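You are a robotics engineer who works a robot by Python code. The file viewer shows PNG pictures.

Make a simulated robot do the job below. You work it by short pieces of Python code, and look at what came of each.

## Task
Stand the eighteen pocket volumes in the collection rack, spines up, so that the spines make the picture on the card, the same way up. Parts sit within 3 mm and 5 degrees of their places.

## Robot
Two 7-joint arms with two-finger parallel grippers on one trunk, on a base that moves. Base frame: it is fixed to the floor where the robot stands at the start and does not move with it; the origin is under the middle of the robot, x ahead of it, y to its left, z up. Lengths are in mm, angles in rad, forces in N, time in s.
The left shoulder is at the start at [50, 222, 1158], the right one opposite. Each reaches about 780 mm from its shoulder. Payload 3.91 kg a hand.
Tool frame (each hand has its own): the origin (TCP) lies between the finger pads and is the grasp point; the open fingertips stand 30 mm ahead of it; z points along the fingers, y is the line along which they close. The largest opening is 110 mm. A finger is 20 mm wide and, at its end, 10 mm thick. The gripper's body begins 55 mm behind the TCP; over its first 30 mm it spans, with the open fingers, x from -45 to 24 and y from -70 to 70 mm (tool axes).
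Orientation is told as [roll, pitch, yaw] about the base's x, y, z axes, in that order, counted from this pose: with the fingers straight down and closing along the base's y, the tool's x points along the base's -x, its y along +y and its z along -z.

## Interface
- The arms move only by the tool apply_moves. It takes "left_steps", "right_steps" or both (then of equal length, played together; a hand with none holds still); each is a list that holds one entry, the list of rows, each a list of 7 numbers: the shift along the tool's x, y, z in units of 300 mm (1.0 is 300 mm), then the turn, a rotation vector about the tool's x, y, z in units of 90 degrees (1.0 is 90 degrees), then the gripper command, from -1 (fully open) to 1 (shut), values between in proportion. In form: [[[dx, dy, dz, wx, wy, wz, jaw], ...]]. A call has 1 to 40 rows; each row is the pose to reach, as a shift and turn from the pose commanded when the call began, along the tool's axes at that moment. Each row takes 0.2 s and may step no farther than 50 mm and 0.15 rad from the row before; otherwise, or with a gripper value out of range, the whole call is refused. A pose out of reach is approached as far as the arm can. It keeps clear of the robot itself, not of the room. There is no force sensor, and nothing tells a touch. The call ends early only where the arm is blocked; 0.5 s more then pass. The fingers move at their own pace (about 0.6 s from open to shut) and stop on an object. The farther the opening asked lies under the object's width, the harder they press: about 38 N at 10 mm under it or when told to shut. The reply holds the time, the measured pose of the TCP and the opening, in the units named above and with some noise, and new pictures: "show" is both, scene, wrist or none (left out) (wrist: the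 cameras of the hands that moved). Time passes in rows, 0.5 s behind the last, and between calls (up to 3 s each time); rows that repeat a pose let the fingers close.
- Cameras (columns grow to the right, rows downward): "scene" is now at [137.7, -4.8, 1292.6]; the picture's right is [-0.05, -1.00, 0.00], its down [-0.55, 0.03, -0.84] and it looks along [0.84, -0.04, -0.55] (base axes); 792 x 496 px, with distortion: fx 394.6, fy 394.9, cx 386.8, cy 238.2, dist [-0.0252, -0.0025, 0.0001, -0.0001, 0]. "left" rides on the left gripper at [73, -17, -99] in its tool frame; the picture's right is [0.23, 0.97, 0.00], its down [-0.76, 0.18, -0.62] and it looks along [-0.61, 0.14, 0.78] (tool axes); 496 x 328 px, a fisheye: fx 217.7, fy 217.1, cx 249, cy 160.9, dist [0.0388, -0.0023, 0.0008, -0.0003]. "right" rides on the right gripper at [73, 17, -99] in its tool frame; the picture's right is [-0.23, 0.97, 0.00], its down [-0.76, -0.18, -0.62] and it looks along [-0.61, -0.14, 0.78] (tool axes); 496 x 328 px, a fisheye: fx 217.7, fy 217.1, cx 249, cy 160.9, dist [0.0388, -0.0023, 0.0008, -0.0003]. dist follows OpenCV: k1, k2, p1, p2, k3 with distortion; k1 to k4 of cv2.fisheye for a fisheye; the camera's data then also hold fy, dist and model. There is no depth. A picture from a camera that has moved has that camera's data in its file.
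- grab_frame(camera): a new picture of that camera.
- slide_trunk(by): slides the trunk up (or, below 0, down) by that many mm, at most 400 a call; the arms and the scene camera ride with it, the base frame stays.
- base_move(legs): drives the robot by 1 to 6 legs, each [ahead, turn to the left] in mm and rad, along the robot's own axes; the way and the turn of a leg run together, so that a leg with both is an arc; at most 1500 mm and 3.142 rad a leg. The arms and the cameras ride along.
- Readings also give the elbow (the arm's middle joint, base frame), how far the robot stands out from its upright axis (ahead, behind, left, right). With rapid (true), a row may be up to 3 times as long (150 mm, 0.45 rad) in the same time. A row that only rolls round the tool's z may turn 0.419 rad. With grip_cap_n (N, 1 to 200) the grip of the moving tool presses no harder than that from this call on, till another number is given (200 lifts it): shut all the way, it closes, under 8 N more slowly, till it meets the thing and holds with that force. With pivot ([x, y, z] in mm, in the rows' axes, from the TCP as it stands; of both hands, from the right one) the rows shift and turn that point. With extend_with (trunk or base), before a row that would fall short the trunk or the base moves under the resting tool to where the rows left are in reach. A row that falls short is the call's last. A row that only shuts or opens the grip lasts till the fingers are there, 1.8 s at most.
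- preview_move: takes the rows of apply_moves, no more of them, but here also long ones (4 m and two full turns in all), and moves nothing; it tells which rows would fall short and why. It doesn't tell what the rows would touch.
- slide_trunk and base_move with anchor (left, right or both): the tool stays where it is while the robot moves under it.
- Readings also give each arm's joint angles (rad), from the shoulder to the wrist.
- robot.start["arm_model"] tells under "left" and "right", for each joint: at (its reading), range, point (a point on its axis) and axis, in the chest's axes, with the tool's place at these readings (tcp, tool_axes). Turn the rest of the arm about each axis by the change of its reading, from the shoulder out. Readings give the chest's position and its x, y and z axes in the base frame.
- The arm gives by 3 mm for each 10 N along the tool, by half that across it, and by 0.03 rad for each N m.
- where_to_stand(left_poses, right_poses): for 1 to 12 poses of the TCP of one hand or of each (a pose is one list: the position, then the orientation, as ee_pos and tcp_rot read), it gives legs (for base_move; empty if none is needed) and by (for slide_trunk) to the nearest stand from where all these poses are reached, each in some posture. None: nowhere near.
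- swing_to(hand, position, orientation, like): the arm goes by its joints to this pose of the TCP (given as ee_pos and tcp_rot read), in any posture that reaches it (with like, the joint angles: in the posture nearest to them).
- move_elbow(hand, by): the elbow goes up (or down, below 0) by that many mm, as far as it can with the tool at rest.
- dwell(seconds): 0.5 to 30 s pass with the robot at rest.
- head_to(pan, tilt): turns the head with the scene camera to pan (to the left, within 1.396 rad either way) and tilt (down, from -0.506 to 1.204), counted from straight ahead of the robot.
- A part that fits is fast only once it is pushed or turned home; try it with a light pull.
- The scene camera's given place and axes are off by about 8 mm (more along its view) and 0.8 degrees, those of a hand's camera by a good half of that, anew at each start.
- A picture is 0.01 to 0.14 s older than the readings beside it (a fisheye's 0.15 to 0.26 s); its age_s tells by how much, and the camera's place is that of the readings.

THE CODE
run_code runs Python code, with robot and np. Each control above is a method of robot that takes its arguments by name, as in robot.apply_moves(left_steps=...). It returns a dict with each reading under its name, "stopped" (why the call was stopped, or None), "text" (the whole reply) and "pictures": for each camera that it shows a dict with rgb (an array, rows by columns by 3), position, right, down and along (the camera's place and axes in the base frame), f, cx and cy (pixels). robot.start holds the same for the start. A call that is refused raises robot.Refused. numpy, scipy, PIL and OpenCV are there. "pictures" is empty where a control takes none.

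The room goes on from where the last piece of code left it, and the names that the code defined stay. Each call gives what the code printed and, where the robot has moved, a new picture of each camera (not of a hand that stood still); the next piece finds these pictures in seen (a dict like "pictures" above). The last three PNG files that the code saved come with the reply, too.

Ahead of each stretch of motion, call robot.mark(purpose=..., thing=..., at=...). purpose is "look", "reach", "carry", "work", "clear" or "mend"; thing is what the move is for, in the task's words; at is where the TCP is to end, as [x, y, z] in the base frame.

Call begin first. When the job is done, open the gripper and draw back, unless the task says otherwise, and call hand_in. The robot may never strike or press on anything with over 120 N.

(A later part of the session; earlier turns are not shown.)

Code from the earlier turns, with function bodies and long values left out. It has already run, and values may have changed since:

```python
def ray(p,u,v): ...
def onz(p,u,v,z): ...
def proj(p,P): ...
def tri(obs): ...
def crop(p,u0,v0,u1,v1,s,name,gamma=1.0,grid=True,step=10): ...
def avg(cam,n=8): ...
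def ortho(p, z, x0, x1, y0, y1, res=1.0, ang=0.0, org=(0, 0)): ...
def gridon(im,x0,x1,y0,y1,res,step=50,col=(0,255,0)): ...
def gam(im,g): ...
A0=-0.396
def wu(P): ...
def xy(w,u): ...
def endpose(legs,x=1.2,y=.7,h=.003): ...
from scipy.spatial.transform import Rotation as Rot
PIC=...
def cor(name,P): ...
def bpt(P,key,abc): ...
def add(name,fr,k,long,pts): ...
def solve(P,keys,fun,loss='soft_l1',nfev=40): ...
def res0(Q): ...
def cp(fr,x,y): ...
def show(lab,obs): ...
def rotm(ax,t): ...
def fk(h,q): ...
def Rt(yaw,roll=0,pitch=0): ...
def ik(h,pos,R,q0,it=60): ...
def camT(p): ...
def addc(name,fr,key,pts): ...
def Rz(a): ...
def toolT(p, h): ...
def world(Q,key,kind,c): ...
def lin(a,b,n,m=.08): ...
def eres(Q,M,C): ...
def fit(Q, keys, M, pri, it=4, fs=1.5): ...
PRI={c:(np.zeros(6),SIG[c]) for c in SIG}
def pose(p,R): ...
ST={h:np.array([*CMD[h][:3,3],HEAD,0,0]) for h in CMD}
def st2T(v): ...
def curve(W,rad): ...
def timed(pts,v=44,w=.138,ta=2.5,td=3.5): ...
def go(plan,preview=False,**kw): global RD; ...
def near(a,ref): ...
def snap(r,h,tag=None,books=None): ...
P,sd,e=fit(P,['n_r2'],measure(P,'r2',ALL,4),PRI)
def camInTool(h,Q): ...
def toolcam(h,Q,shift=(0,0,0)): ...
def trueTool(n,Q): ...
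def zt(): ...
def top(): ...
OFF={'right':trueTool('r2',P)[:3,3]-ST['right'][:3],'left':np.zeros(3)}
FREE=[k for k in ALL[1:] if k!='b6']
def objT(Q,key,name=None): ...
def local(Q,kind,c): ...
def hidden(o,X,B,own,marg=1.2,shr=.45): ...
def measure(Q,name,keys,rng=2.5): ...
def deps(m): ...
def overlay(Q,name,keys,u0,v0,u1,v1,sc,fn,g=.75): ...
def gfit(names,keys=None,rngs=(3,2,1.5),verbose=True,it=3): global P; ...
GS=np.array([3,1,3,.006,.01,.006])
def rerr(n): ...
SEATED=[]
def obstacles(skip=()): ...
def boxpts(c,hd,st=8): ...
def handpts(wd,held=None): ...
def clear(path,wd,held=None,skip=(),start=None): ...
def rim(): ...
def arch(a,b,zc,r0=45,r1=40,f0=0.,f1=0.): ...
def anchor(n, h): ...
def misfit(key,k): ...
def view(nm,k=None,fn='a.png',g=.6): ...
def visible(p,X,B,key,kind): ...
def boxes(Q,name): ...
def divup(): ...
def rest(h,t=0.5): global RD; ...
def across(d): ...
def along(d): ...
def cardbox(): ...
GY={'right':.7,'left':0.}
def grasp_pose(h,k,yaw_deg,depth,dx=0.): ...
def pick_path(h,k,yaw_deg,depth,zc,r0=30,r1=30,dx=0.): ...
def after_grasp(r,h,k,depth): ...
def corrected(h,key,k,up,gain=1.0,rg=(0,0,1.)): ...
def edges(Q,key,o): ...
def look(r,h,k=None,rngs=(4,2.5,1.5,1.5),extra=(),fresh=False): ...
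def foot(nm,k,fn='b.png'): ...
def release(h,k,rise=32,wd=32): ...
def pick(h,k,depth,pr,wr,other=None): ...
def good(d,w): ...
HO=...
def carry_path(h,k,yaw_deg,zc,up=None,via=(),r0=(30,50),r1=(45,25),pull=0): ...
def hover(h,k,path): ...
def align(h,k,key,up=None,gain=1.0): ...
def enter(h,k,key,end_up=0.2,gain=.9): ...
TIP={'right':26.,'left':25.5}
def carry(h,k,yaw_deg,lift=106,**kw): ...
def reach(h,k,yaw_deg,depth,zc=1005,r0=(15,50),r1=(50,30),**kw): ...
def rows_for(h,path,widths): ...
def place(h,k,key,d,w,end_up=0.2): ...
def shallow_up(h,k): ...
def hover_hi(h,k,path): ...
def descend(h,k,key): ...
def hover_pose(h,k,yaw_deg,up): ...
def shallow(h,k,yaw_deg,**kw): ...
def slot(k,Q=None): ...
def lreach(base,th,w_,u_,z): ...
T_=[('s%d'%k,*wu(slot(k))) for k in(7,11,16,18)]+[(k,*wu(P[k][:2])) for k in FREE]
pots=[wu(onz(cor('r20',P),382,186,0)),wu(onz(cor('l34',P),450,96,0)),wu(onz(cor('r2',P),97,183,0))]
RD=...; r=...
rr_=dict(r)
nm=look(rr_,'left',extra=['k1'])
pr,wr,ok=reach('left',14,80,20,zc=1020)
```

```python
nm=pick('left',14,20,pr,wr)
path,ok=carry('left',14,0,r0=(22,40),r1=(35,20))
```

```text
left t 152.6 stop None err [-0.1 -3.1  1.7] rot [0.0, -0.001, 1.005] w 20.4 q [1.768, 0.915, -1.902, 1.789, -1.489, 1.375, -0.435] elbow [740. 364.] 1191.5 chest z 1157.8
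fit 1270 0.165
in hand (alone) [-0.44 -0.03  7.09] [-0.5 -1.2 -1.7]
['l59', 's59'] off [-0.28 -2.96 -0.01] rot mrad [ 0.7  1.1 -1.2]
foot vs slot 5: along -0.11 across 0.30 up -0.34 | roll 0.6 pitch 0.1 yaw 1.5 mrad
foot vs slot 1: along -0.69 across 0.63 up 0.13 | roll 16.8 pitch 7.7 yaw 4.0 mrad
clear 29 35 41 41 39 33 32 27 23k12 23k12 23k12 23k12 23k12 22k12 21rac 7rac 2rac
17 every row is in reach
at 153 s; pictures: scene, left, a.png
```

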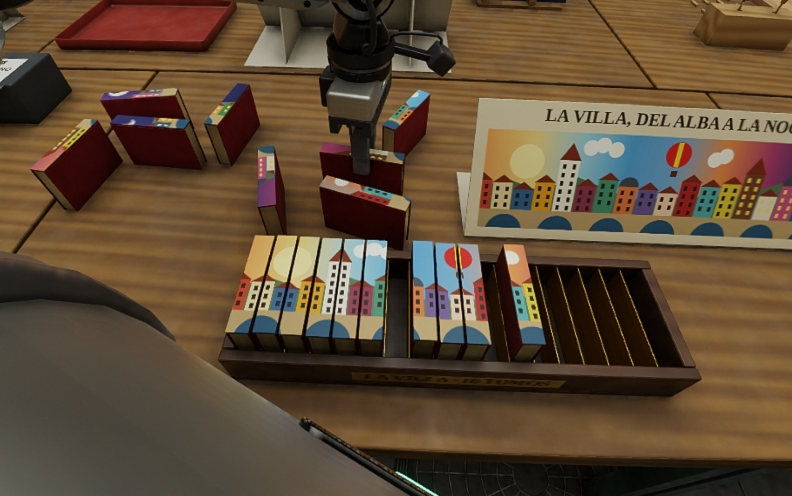

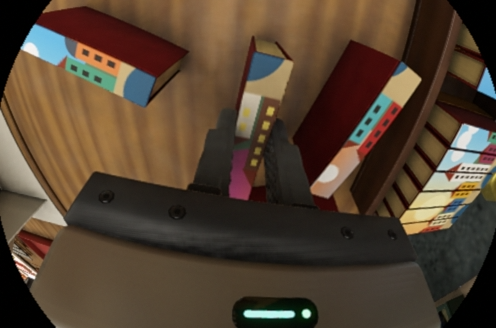

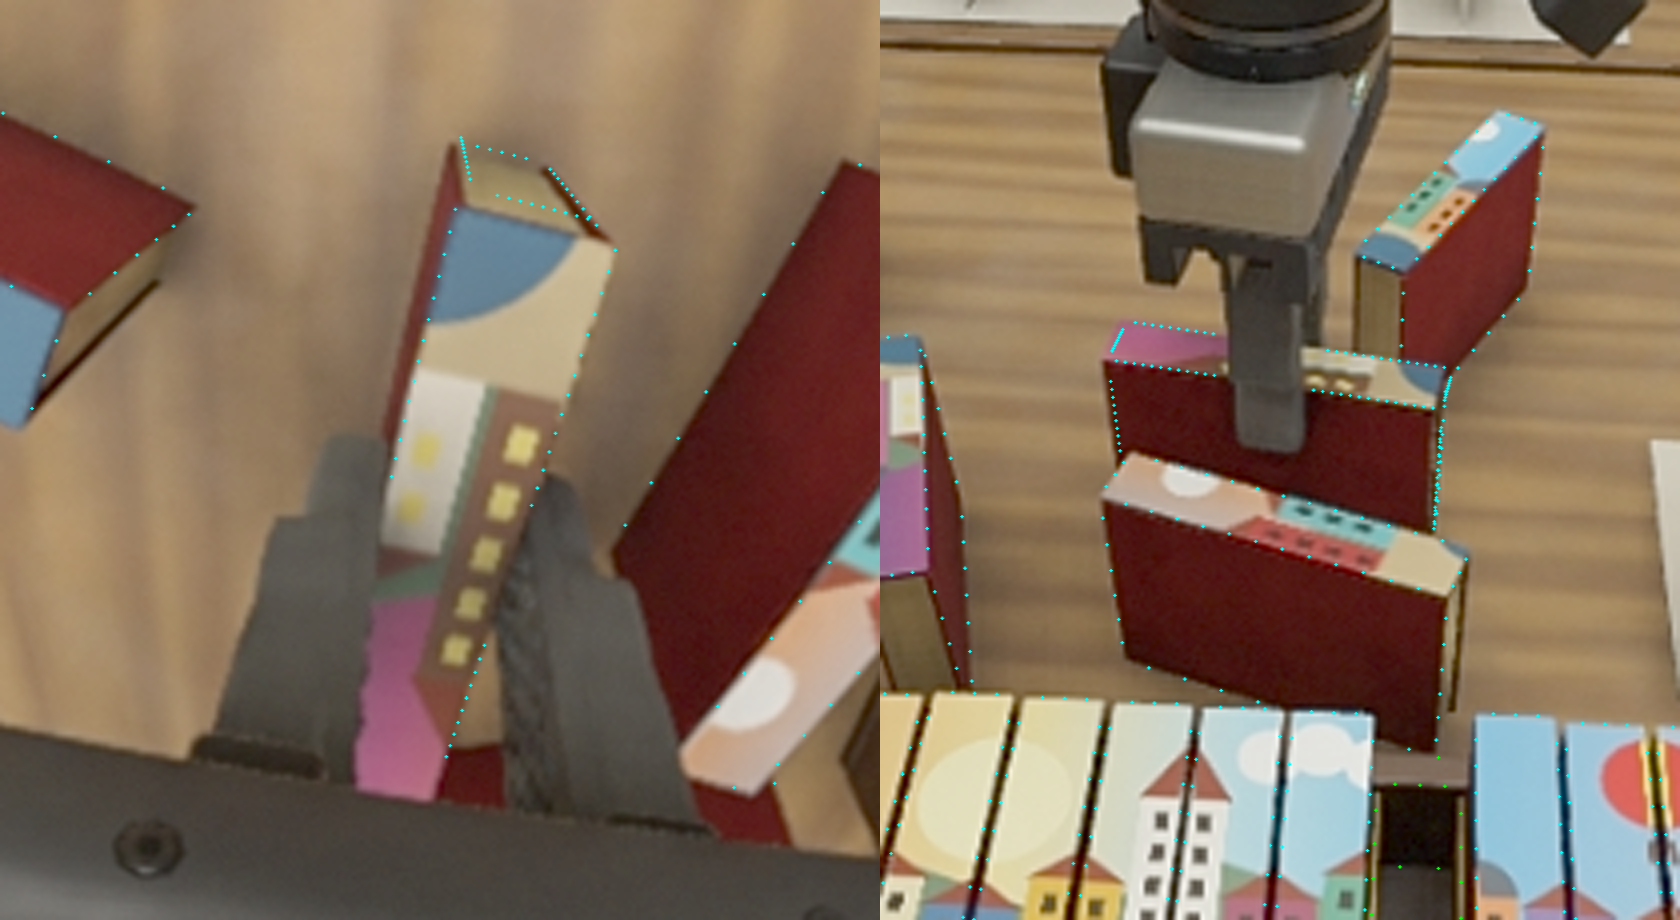

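```python
def regrasp_fit(nm,h,k):
    T=trueTool(nm[0],P); b=P['b%d'%k]; q=np.linalg.inv(T)@np.r_[b[:2],top(),1]; g=np.array([q[0],GY[h],q[2],0,0,0.]); gk='g%d'%k
    P[gk]=g.copy(); PRI[gk]=(g.copy(),GS*[1,1,1,2,1,2]); gfit(nm,['n_'+n for n in nm]+[gk],(3,2,1.5,1.5),verbose=False,it=2); print('in hand',g[:3].round(2),'->',P[gk][:3].round(2),(P[gk][3:]*1e3).round(1))
def pick(h,k,depth,pr,wr,other=None):
    robot.mark(purpose='reach',thing='pocket volume %d'%k,at=list(map(float,pr[-1][:3])))
    plan={h:(pr,wr)}; plan.update(other or {})
    r=go(plan,show='both'); FREE.remove('b%d'%k); P['g%d'%k]=np.array([0,GY[h],TIP[h]-depth,0,0,0.])
    nm=look(r,h,k,rngs=(5,3,1.5),extra=list(SEATED[-2:]),fresh=True); regrasp_fit(nm,h,k)
    for s_ in SEATED[-2:]: misfit(s_,int(s_[1:]))
    view(nm,fn='c.png'); return nm
regrasp_fit(nm,'left',14); view(nm,fn='c.png')
HO['left',0]=(np.array([-.3,-.8,-.4]),np.array([.0,.001,-.002]))
path,ok=carry('left',14,0,r0=(22,40),r1=(35,20))
if ok: nm,key,d,w=hover('left',14,path)
```

```text
fit 1289 0.166
in hand [-2.96 -0.2   7.09] -> [-2.73 -0.06  7.14] [ 0.9 -6.3 -0.4]
clear 29 35 41 41 39 33 32 28 23k12 23k12 23k12 23k12 23k12 21k12 21rac 7rac 2rac
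17 every row is in reach
left t 156.3 stop None err [ 1.2 -0.2 -0.6] rot [0.001, -0.004, -0.397] w 20.4 q [1.78, 0.171, -1.691, 1.791, -1.388, 1.45, -1.087] elbow [742. 146.] 1219.3 chest z 1160.5
t 156.8 [ 1.3 -0.2 -0.3] [0.001, -0.004, -0.397] [1.78, 0.171, -1.689, 1.791, -1.388, 1.45, -1.086]
fit 1417 0.178
in hand (alone) [-3.02 -0.15  6.43] [ 4.8  3.3 -0.6]
['l60', 's60'] off [-0.45  1.29 -1.58] rot mrad [ 2.7 -1.5 -2.9]
foot vs slot 14: along 0.10 across 1.92 up 42.34 | roll -1.3 pitch 0.8 yaw -0.7 mrad
at 157 s; pictures: scene, left, c.png, a.png, b.png
```

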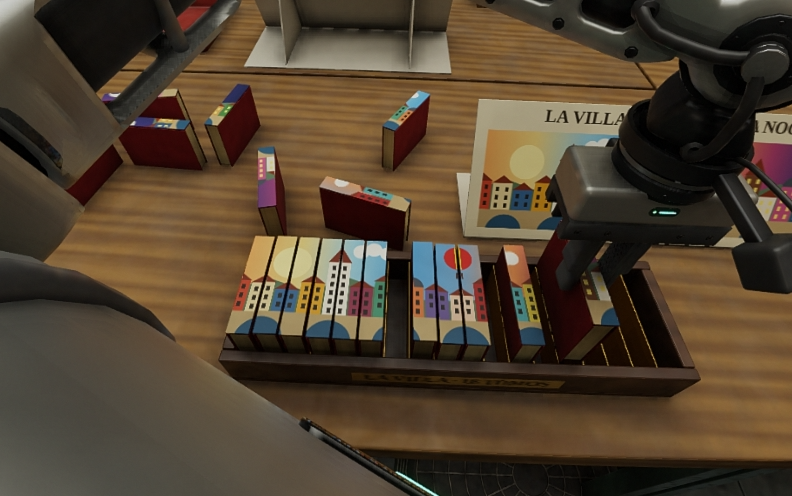

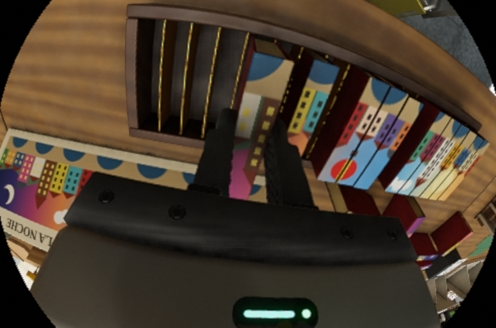

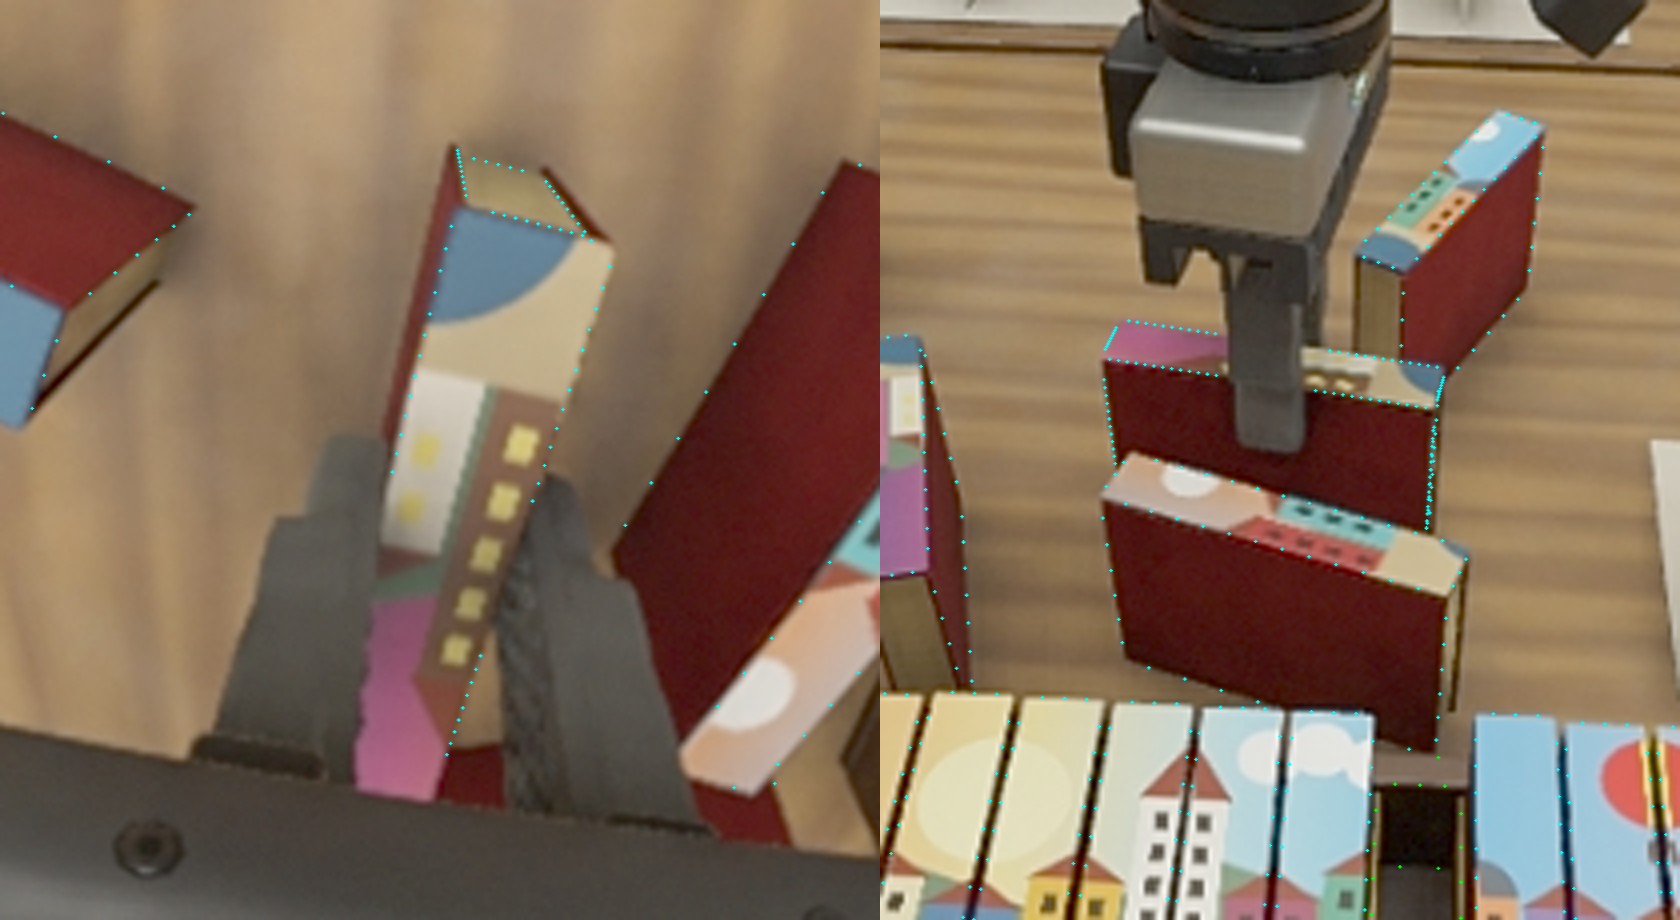

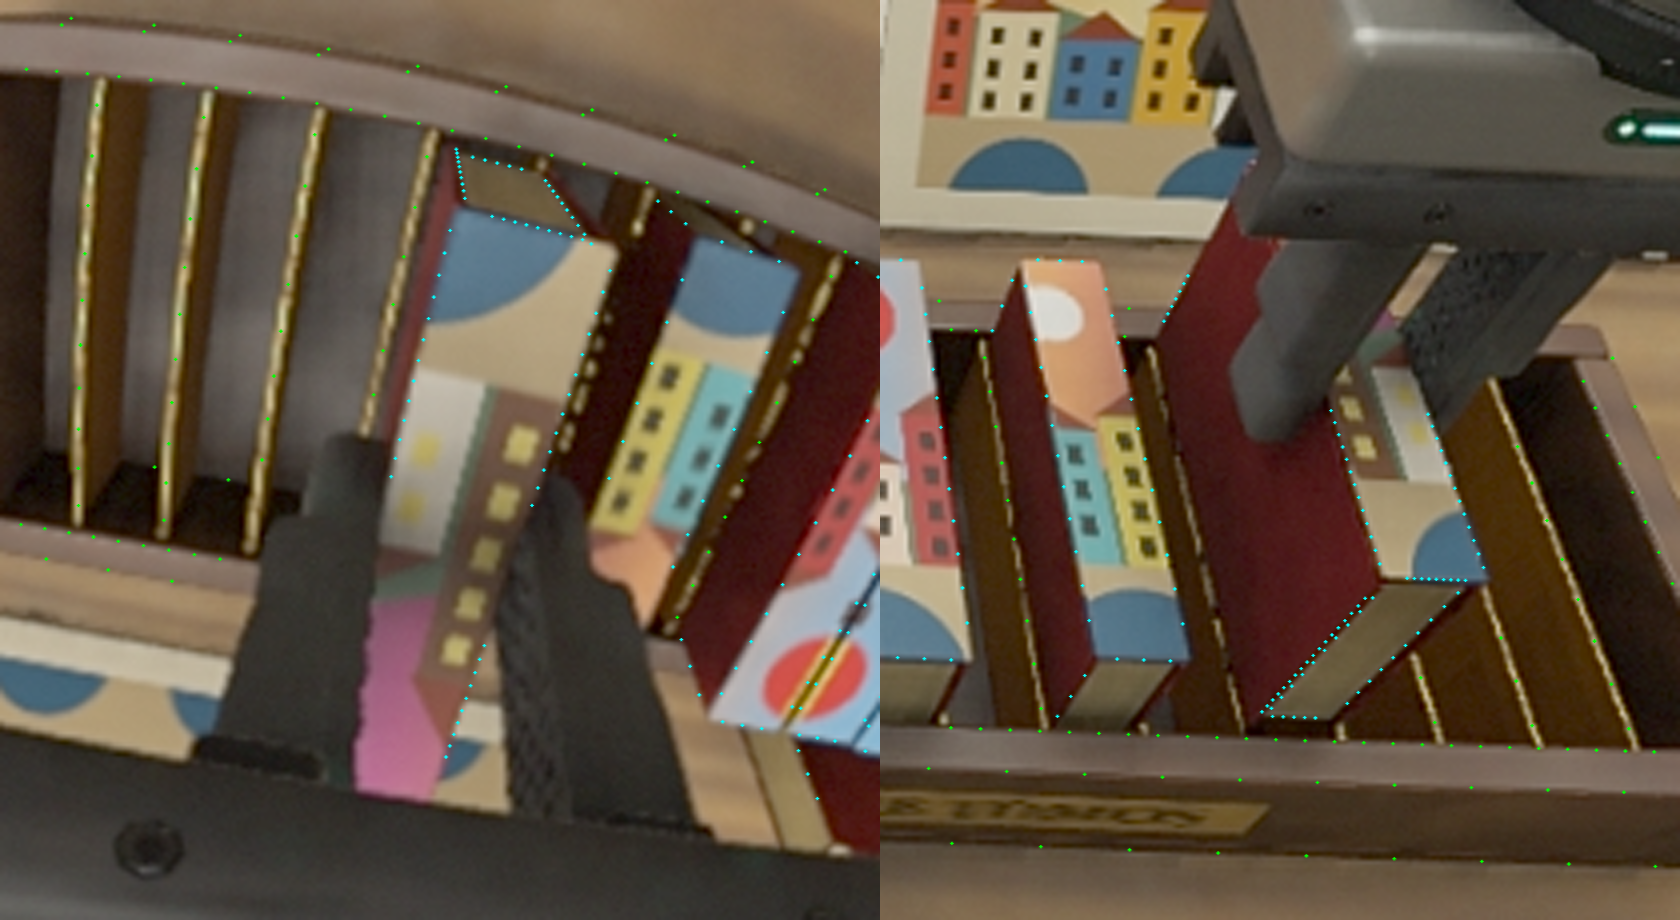

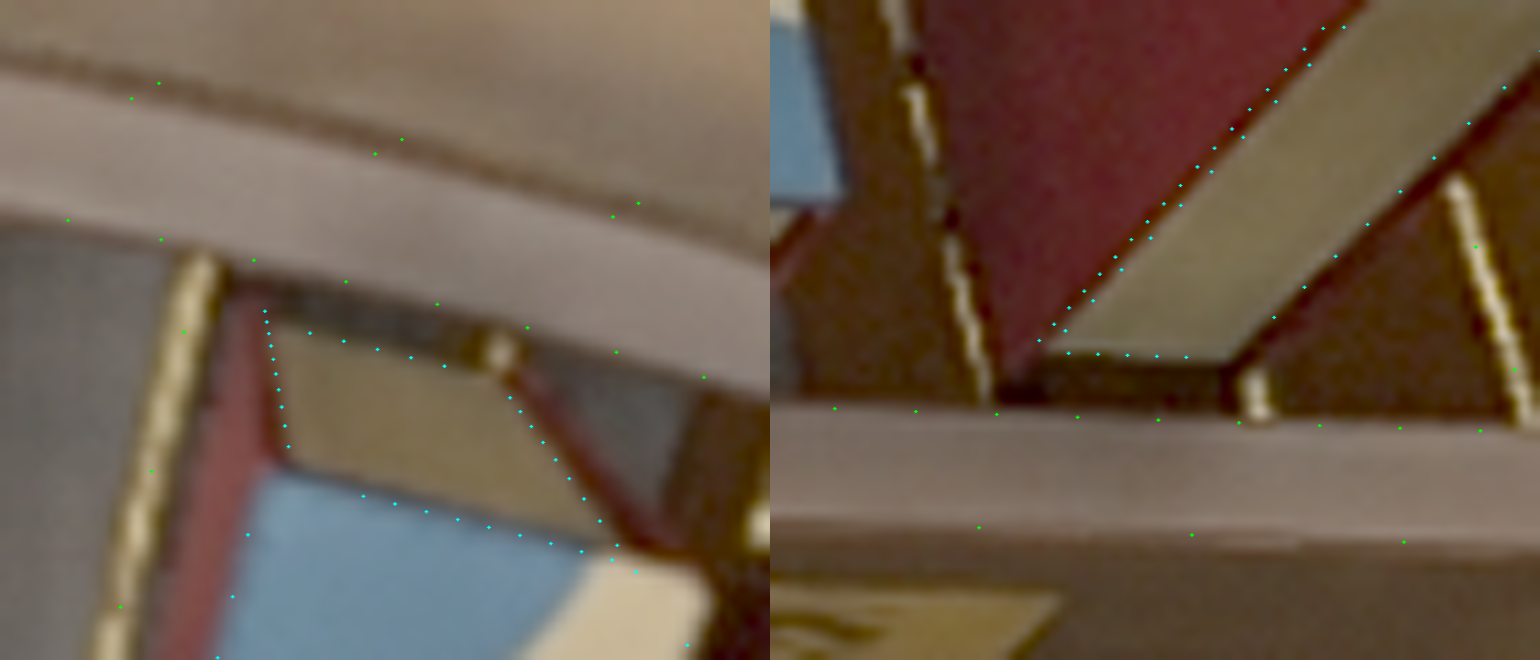

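```python
nm,key,ok=place('left',14,key,d,w,-0.5)
HO['left',0]=(np.array([-.4,.9,-1.0]),np.array([.001,0,-.002]))
```

```text
foot vs slot 14: along 0.10 across 1.92 up 42.34 | roll -1.3 pitch 0.8 yaw -0.7 mrad
left t 157.4 stop None err [-0.2 -0.4 -0. ] rot [0.001, -0.004, -0.397] w 20.4 q [1.775, 0.162, -1.695, 1.782, -1.393, 1.447, -1.086] elbow [742. 146.] 1216.5 chest z 1160.5
t 157.9 [-0.3 -0.4 -0.1] [0.001, -0.004, -0.397] [1.775, 0.162, -1.695, 1.782, -1.393, 1.447, -1.086]
fit 1419 0.18
in hand (alone) [-3.03 -0.1   6.56] [ 6.8  4.4 -1. ]
fit 2834 0.179
in hand (all)   [-3.03 -0.12  6.49] [ 5.5  3.8 -0.8]
['l61', 's61'] off [-0.6   0.62 -1.9 ] rot mrad [ 2.7 -1.3 -3.1]
foot vs slot 14: along -0.18 across -0.40 up 39.41 | roll -2.0 pitch 1.4 yaw 0.0 mrad
foot vs slot 14: along -0.18 across -0.40 up 39.41 | roll -2.0 pitch 1.4 yaw 0.0 mrad
left t 158.9 stop None err [-0.1 -0.  -0.8] rot [0.001, -0.004, -0.397] w 20.4 q [1.761, 0.161, -1.707, 1.785, -1.408, 1.435, -1.082] elbow [740. 143.] 1213.1 chest z 1160.5
fit 1403 0.204
in hand (alone) [-3.19  0.09  7.41] [ 8.1  6.2 -2.7]
['l62', 's62'] off [-1.8   0.49  0.7 ] rot mrad [-0.6 -8.9 -4.4]
foot vs slot 14: along -0.63 across -0.45 up 32.52 | roll -7.9 pitch -3.6 yaw 0.5 mrad
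left t 160.0 stop None err [-0.4 -1.  -0.9] rot [0.002, -0.004, -0.398] w 20.4 q [1.707, 0.152, -1.756, 1.782, -1.473, 1.388, -1.075] elbow [740. 142.] 1195.7 chest z 1160.6
fit 1208 0.184
in hand (alone) [-3.01 -0.15  6.85] [ 8.1 10.4 -0.4]
['l63', 's63'] off [-0.67  0.11 -1.28] rot mrad [-2.4 -1.9 -3.6]
foot vs slot 14: along -0.37 across -1.07 up -0.23 | roll -4.9 pitch 7.5 yaw -1.0 mrad
OK
at 160 s; pictures: scene, left, a.png
```

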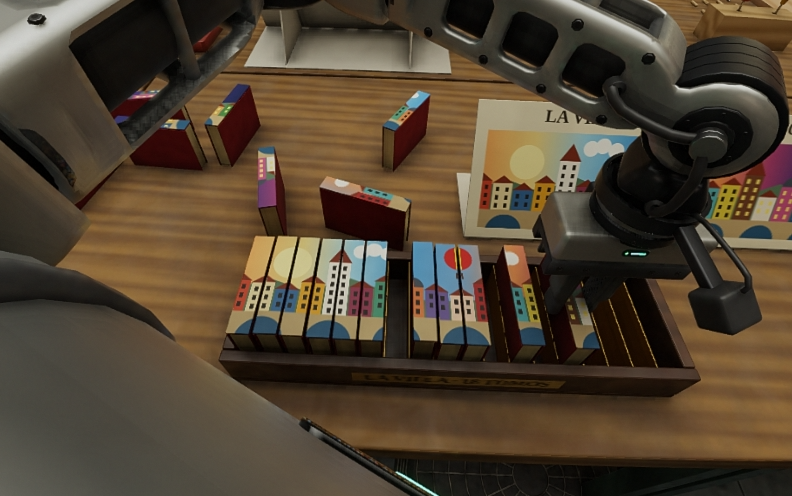

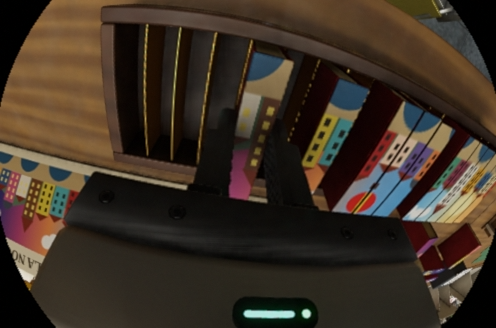

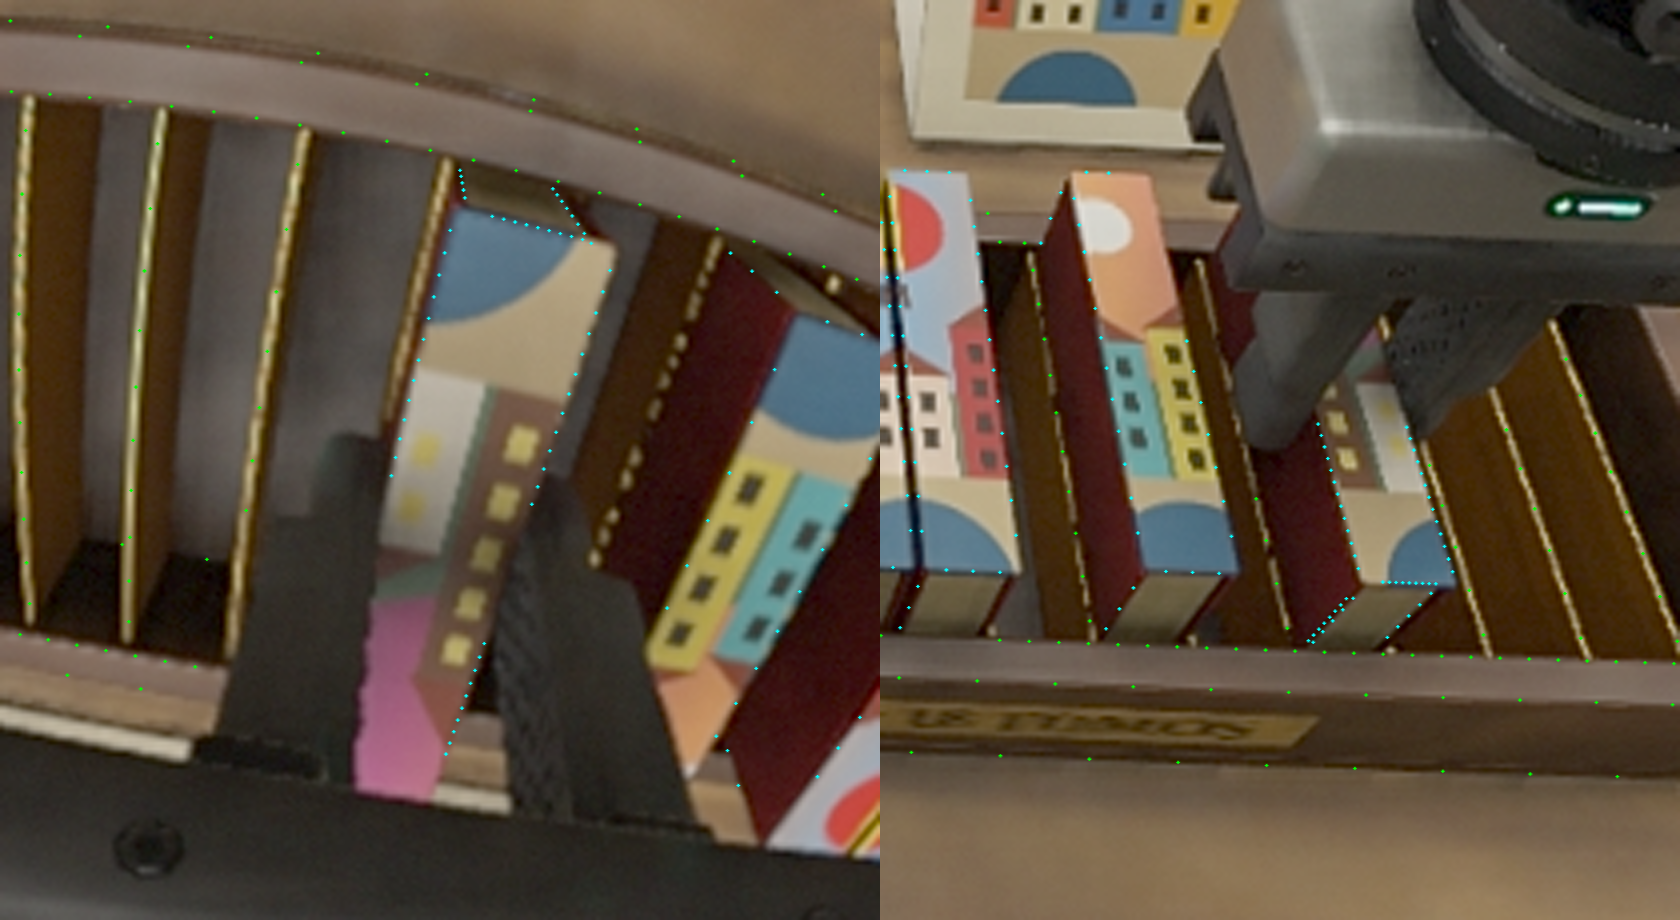

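```python
r=release('left',14)
OFF['left']=Rz(A0)@np.array([-.2,-1.2,-.8])
pr,wr,ok=reach('left',16,100,20,zc=1008)
if ok:
    nm=pick('left',16,20,pr,wr)
    path,ok=carry('left',16,0,r0=(22,40),r1=(35,20))
```

```text
left t 161.7 stop None err [-0.7 -0.6  0.9] rot [0.0, -0.002, -0.398] w 32.4 q [1.758, 0.162, -1.7, 1.784, -1.41, 1.44, -1.086] elbow [740. 146.] 1212.5 chest z 1160.5
clear 17k14 26 33 34 34 36 41 43 43 43 43 44 43 43 43 43 37 24b17 18b17 17b17 17b17 32
22 every row is in reach
left t 166.6 stop None err [ 2.8 -2.6 -2.1] rot [-0.005, 0.003, 1.344] w 20.6 q [1.63, 1.34, -1.772, 1.023, -1.482, 1.454, -1.267] elbow [674. 468.] 1166.7 chest z 1161.3
fit 1090 0.163
in hand (alone) [-1.46 -0.72  4.58] [-22.5  -2.   -2.8]
['l64', 's64'] off [ 1.43 -1.73 -2.63] rot mrad [-5.1 -2.6 -4. ]
fit 1090 0.16
in hand [-0.82 -0.2   4.17] -> [-1.45 -0.73  4.56] [-22.7  -2.   -2.7]
foot vs slot 1: along 0.18 across -0.84 up -0.09 | roll -4.2 pitch -1.6 yaw 3.4 mrad
foot vs slot 14: along -0.28 across -0.18 up -0.06 | roll 5.9 pitch 3.0 yaw -0.5 mrad
clear 28 34 44 42 37 34 34 33 33 34 33 34 33 27 26 26 25 25 25 22k14 22rac 7rac 3rac
23 every row is in reach
at 167 s; pictures: scene, left, c.png
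```

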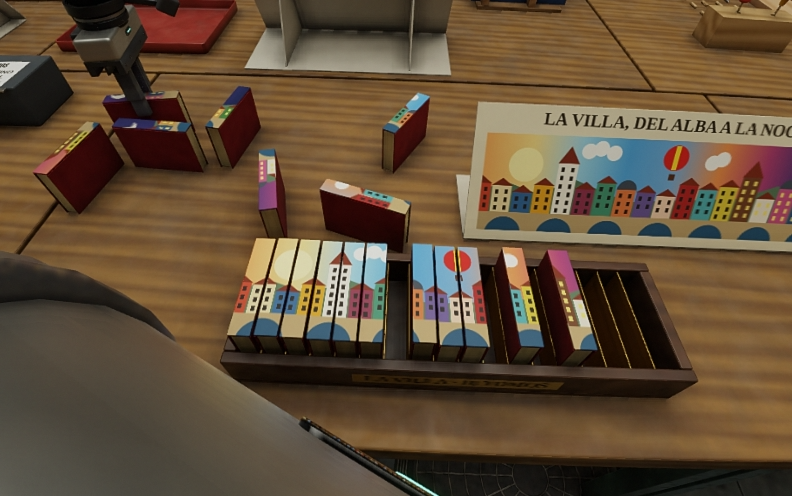

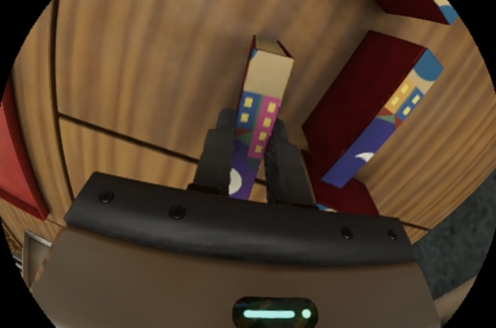

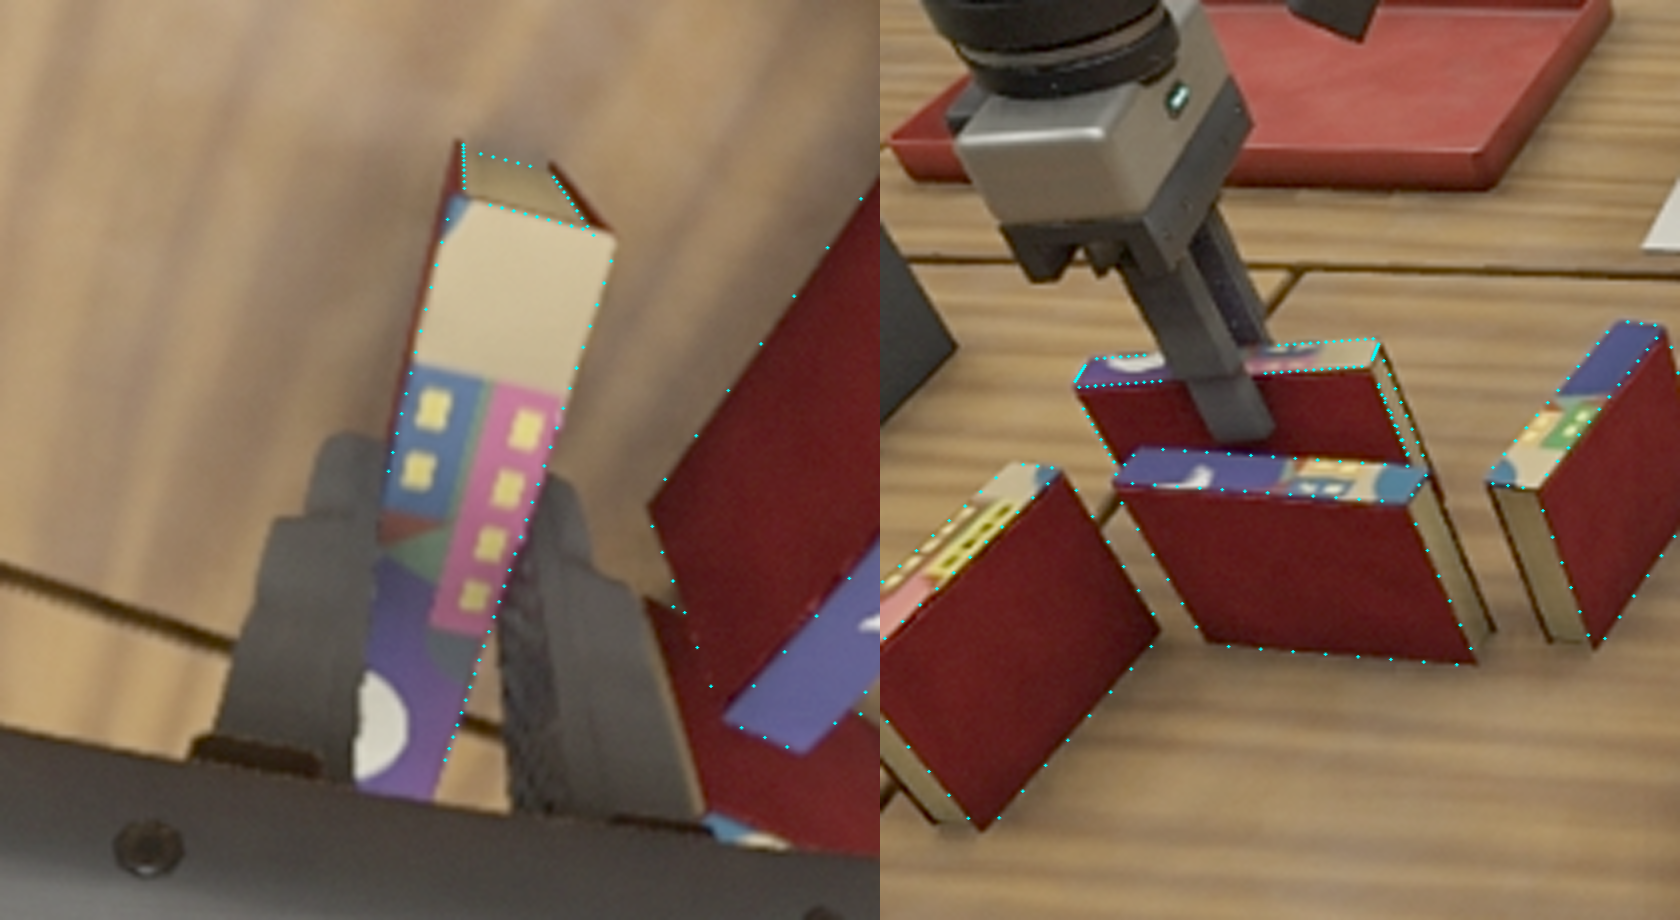

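```python
nm,key,d,w=hover('left',16,path)
if abs(d[1])<3 and abs(d[0])<3 and 39<d[2]<46: nm,key,ok=place('left',16,key,d,w,-0.3)
```

```text
left t 171.7 stop None err [ 0.1 -2.3 -1.1] rot [-0.022, -0.004, -0.4] w 20.5 q [1.689, 0.038, -1.635, 1.587, -1.466, 1.492, -1.143] elbow [729. 107.] 1197.8 chest z 1164.1
t 172.2 [ 0.1 -2.4 -1.4] [-0.022, -0.004, -0.4] [1.688, 0.037, -1.635, 1.587, -1.466, 1.492, -1.143]
fit 1349 0.184
in hand (alone) [-1.28 -0.08  4.29] [-2.3 -0.5 -3.9]
['l65', 's65'] off [-0.14 -0.96 -2.05] rot mrad [ 1.8 -1.4 -4.1]
foot vs slot 16: along 0.24 across -2.49 up 42.01 | roll -17.3 pitch -1.8 yaw -0.4 mrad
foot vs slot 16: along 0.24 across -2.49 up 42.01 | roll -17.3 pitch -1.8 yaw -0.4 mrad
left t 172.6 stop None err [-0.7 -2.1 -0.4] rot [-0.022, -0.004, -0.4] w 20.5 q [1.686, 0.044, -1.639, 1.597, -1.47, 1.489, -1.14] elbow [729. 110.] 1198.0 chest z 1164.1
t 173.1 [-0.6 -2.2 -0.3] [-0.02, -0.004, -0.4] [1.686, 0.044, -1.639, 1.595, -1.47, 1.489, -1.14]
fit 1343 0.184
in hand (alone) [-1.21 -0.17  3.76] [-0.6 -2.8 -3.1]
fit 2692 0.185
in hand (all)   [-1.25 -0.12  4.07] [-1.8 -1.5 -3.5]
['l66', 's66'] off [ 0.05 -1.15 -1.84] rot mrad [ 1.7 -2.2 -4.5]
foot vs slot 16: along 0.33 across -0.64 up 40.23 | roll -17.9 pitch -3.6 yaw -0.7 mrad
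foot vs slot 16: along 0.33 across -0.64 up 40.23 | roll -17.9 pitch -3.6 yaw -0.7 mrad
left t 174.0 stop None err [-0.5 -2.4  0.3] rot [-0.022, -0.004, -0.4] w 20.5 q [1.674, 0.045, -1.651, 1.604, -1.484, 1.475, -1.134] elbow [732. 113.] 1194.2 chest z 1164.1
fit 1313 0.215
in hand (alone) [-1.36  0.05  4.89] [ 2.3 -0.6 -4. ]
['l67', 's67'] off [-0.5  -0.22  1.46] rot mrad [-3.9 -9.4 -6.1]
foot vs slot 16: along 0.11 across 0.23 up 33.32 | roll -27.6 pitch -10.0 yaw -1.2 mrad
left t 175.1 stop None err [-0.4 -0.5  0.4] rot [-0.01, -0.005, -0.4] w 20.5 q [1.621, 0.031, -1.698, 1.59, -1.531, 1.435, -1.133] elbow [730. 106.] 1176.5 chest z 1164.1
fit 1166 0.201
in hand (alone) [-1.29  0.14  5.07] [ 8.  7. -6.]
['l68', 's68'] off [-0.47 -0.4   0.2 ] rot mrad [-4.7 -7.4 -5.7]
foot vs slot 16: along -0.68 across -0.40 up 0.75 | roll -17.6 pitch -0.4 yaw 1.6 mrad
OK
at 175 s; pictures: scene, left, b.png, a.png
```

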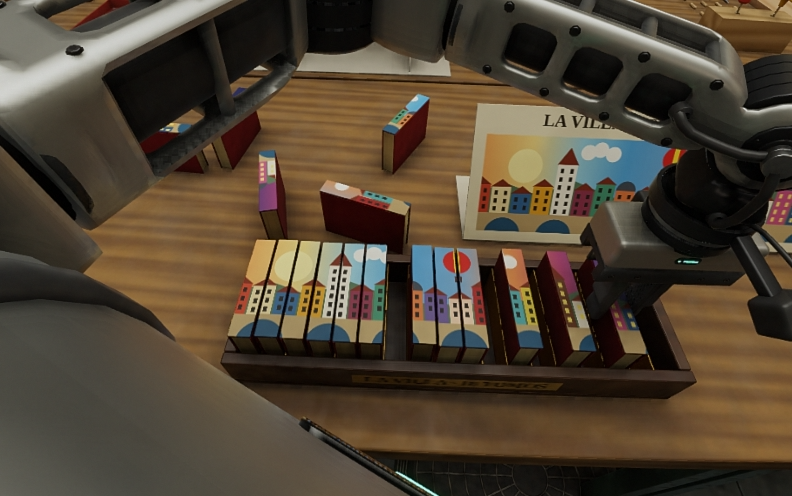

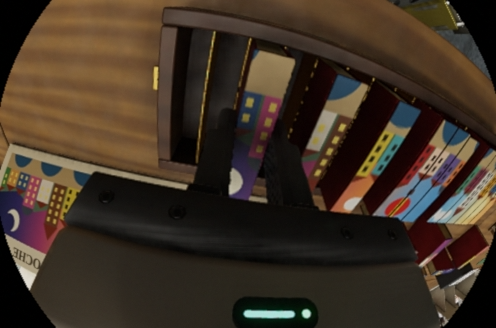

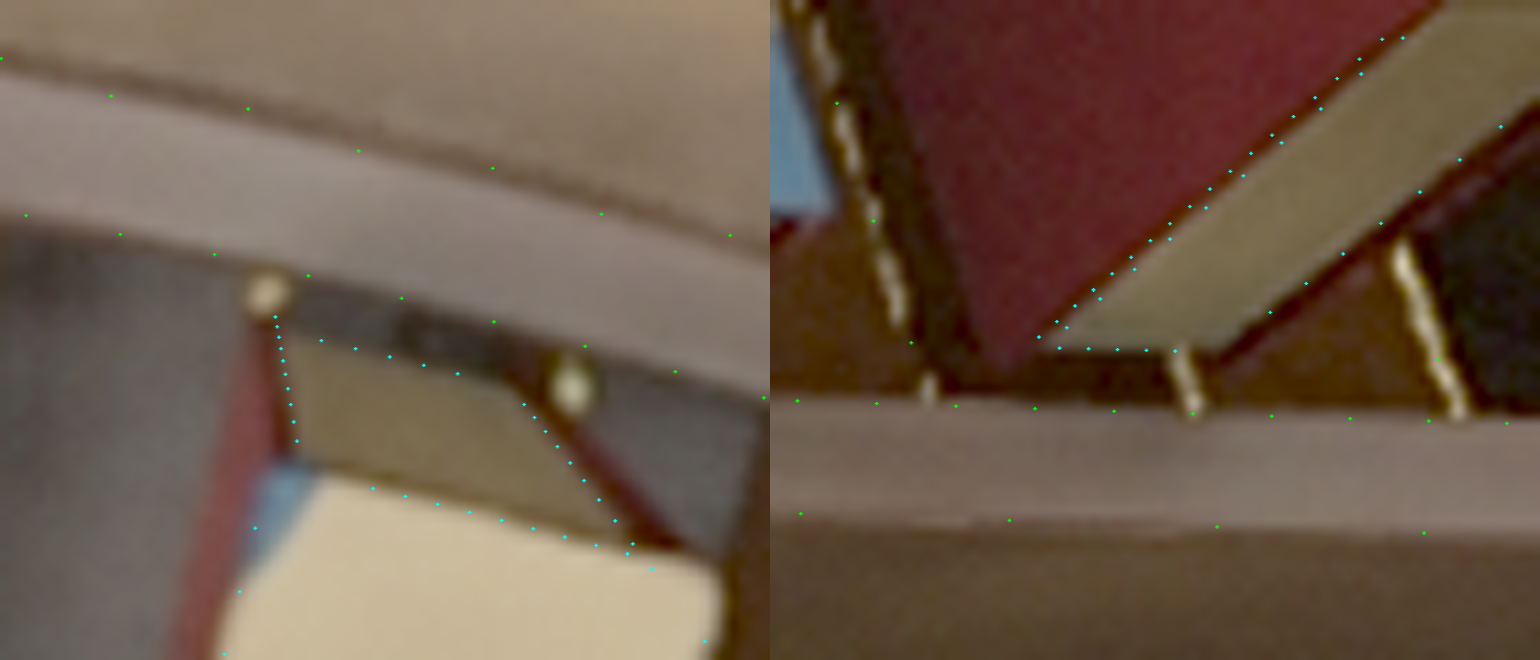

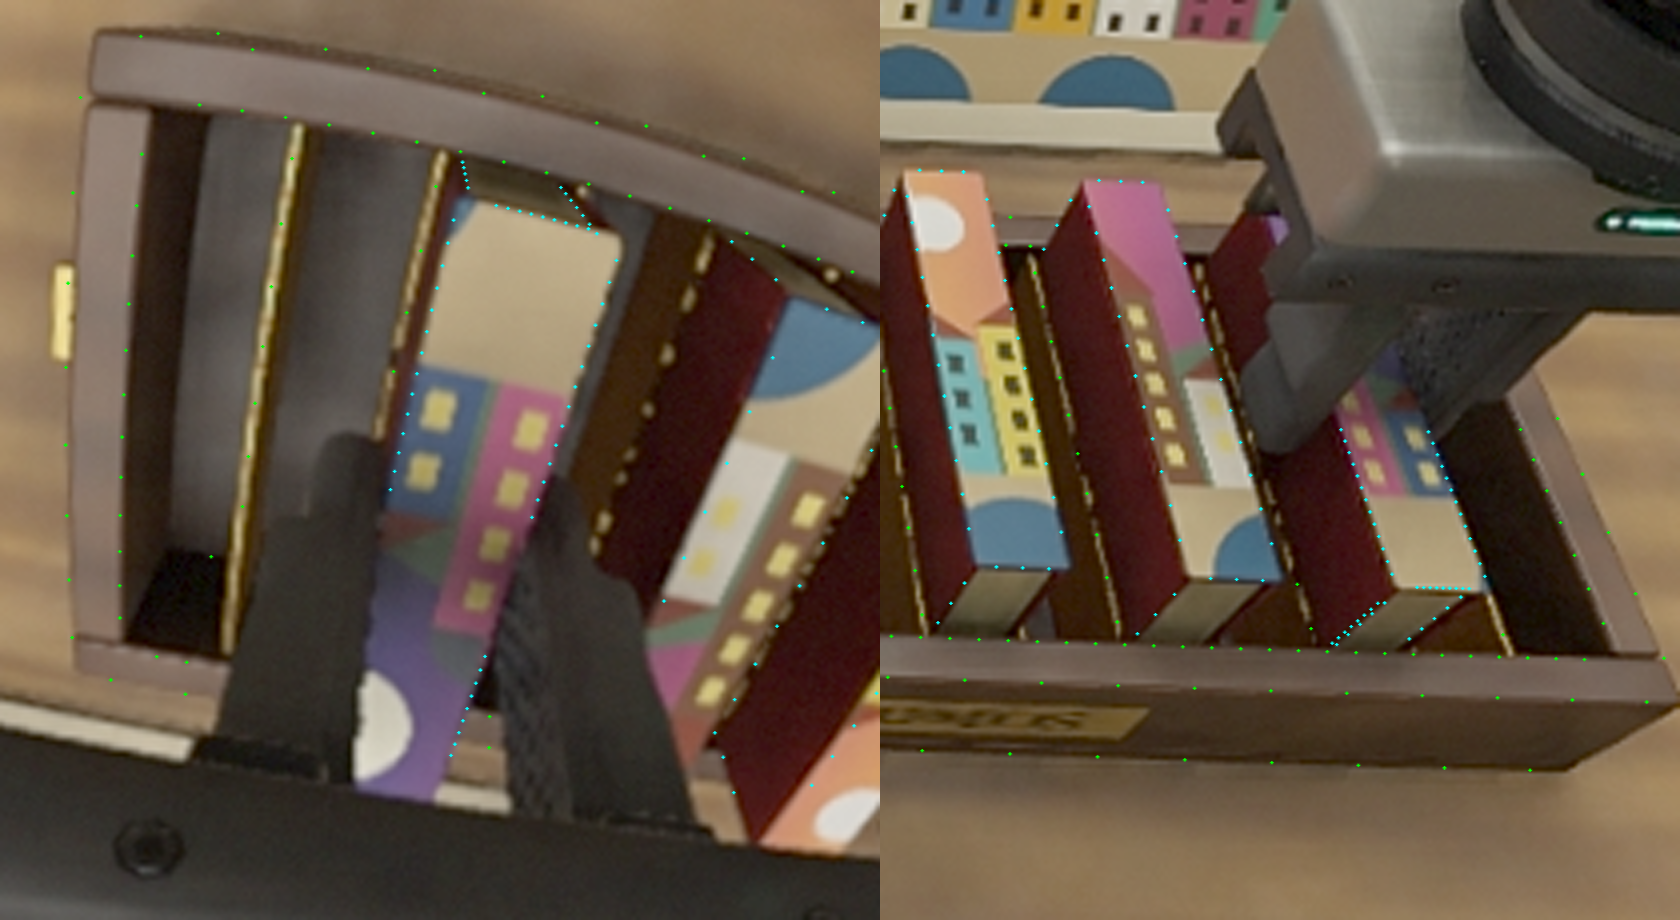

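```python
r=release('left',16)
print(r['text'][:600])
for y in (171,-9):
    print(y); pr,wr,ok=reach('left',18,y,20,zc=1005)
```

```text
left t 176.5 stop None err [-0.5  0.3  1.3] rot [-0.003, -0.004, -0.398] w 32.5 q [1.676, 0.033, -1.648, 1.585, -1.471, 1.496, -1.14] elbow [726. 110.] 1192.8 chest z 1164.1
clock: 176.5
left_ee_pos: [515.3, -388.6, 984.8]
left_tcp_rot: [-0.003, -0.004, -0.398]
left_gripper_width: 32.5
left_joint angles: [1.676, 0.033, -1.648, 1.585, -1.471, 1.496, -1.14]
left_elbow: [712.4, -178.9, 1192.8]
right_ee_pos: [208.2, -544.8, 1064.7]
right_tcp_rot: [0.001, 0.0, -1.094]
right_gripper_width: 32.2
right_joint angles: [1.913, 1.674, -1.552, 2.142, -1.401, 1.888, -2.409]
right_elbow: [-39.4, -428.2, 1164.4]
left joints allow a turn about the tool's z of: [1.745, -4.189]
trunk travel left (down, up): [-405.0, 78.0]
robot x, y, heading: [325.8, -62.4, -0.859]
stands out: [422.
171
clear 15k16 23k16 29 31 31 31 31 31 34 40 40 40 40 40 40 40 47 48 43 43 51 59 50 41 40 40 40 41
28 every row is in reach
-9
clear 14k16 24k16 30 31 31 38 40 40 40 42 43 40 49 60 48 41 40 40 40 41
20 every row is in reach
at 177 s; pictures: scene, left
```

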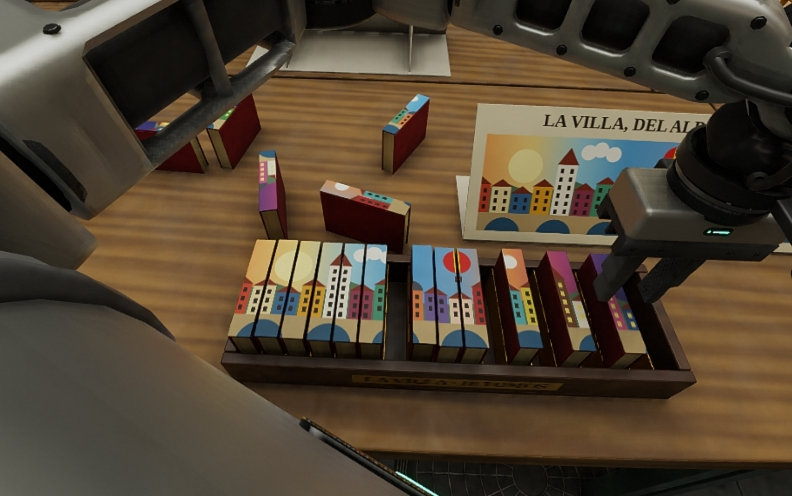

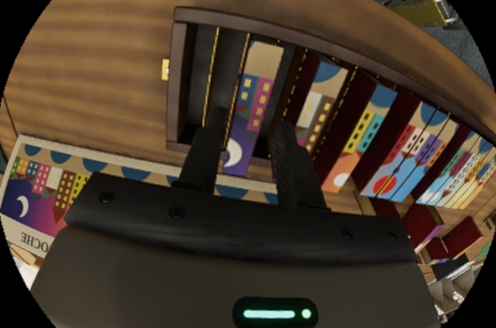

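```python
nm=pick('left',18,20,pr,wr)
```

```text
left t 180.9 stop None err [ 0.4 -2.3  0.9] rot [-0.001, -0.001, -0.559] w 20.3 q [1.597, 1.257, -1.709, 1.388, -1.543, 1.461, -2.714] elbow [691. 450.] 1161.9 chest z 1164.4
fit 1054 0.169
in hand (alone) [-1.44 -0.28  6.3 ] [-10.    1.3  -5.1]
['l69', 's69'] off [-0.46 -0.92 -1.1 ] rot mrad [-2.  -0.7  0.7]
fit 1052 0.169
in hand [-0.3 -0.2  5.7] -> [-1.46 -0.29  6.31] [-10.2   1.3  -5.1]
foot vs slot 14: along -0.37 across -0.25 up -0.07 | roll 4.9 pitch 2.7 yaw -0.7 mrad
foot vs slot 16: along -1.05 across 0.23 up -0.09 | roll -2.5 pitch -0.5 yaw 2.0 mrad
at 181 s; pictures: scene, left, c.png
```

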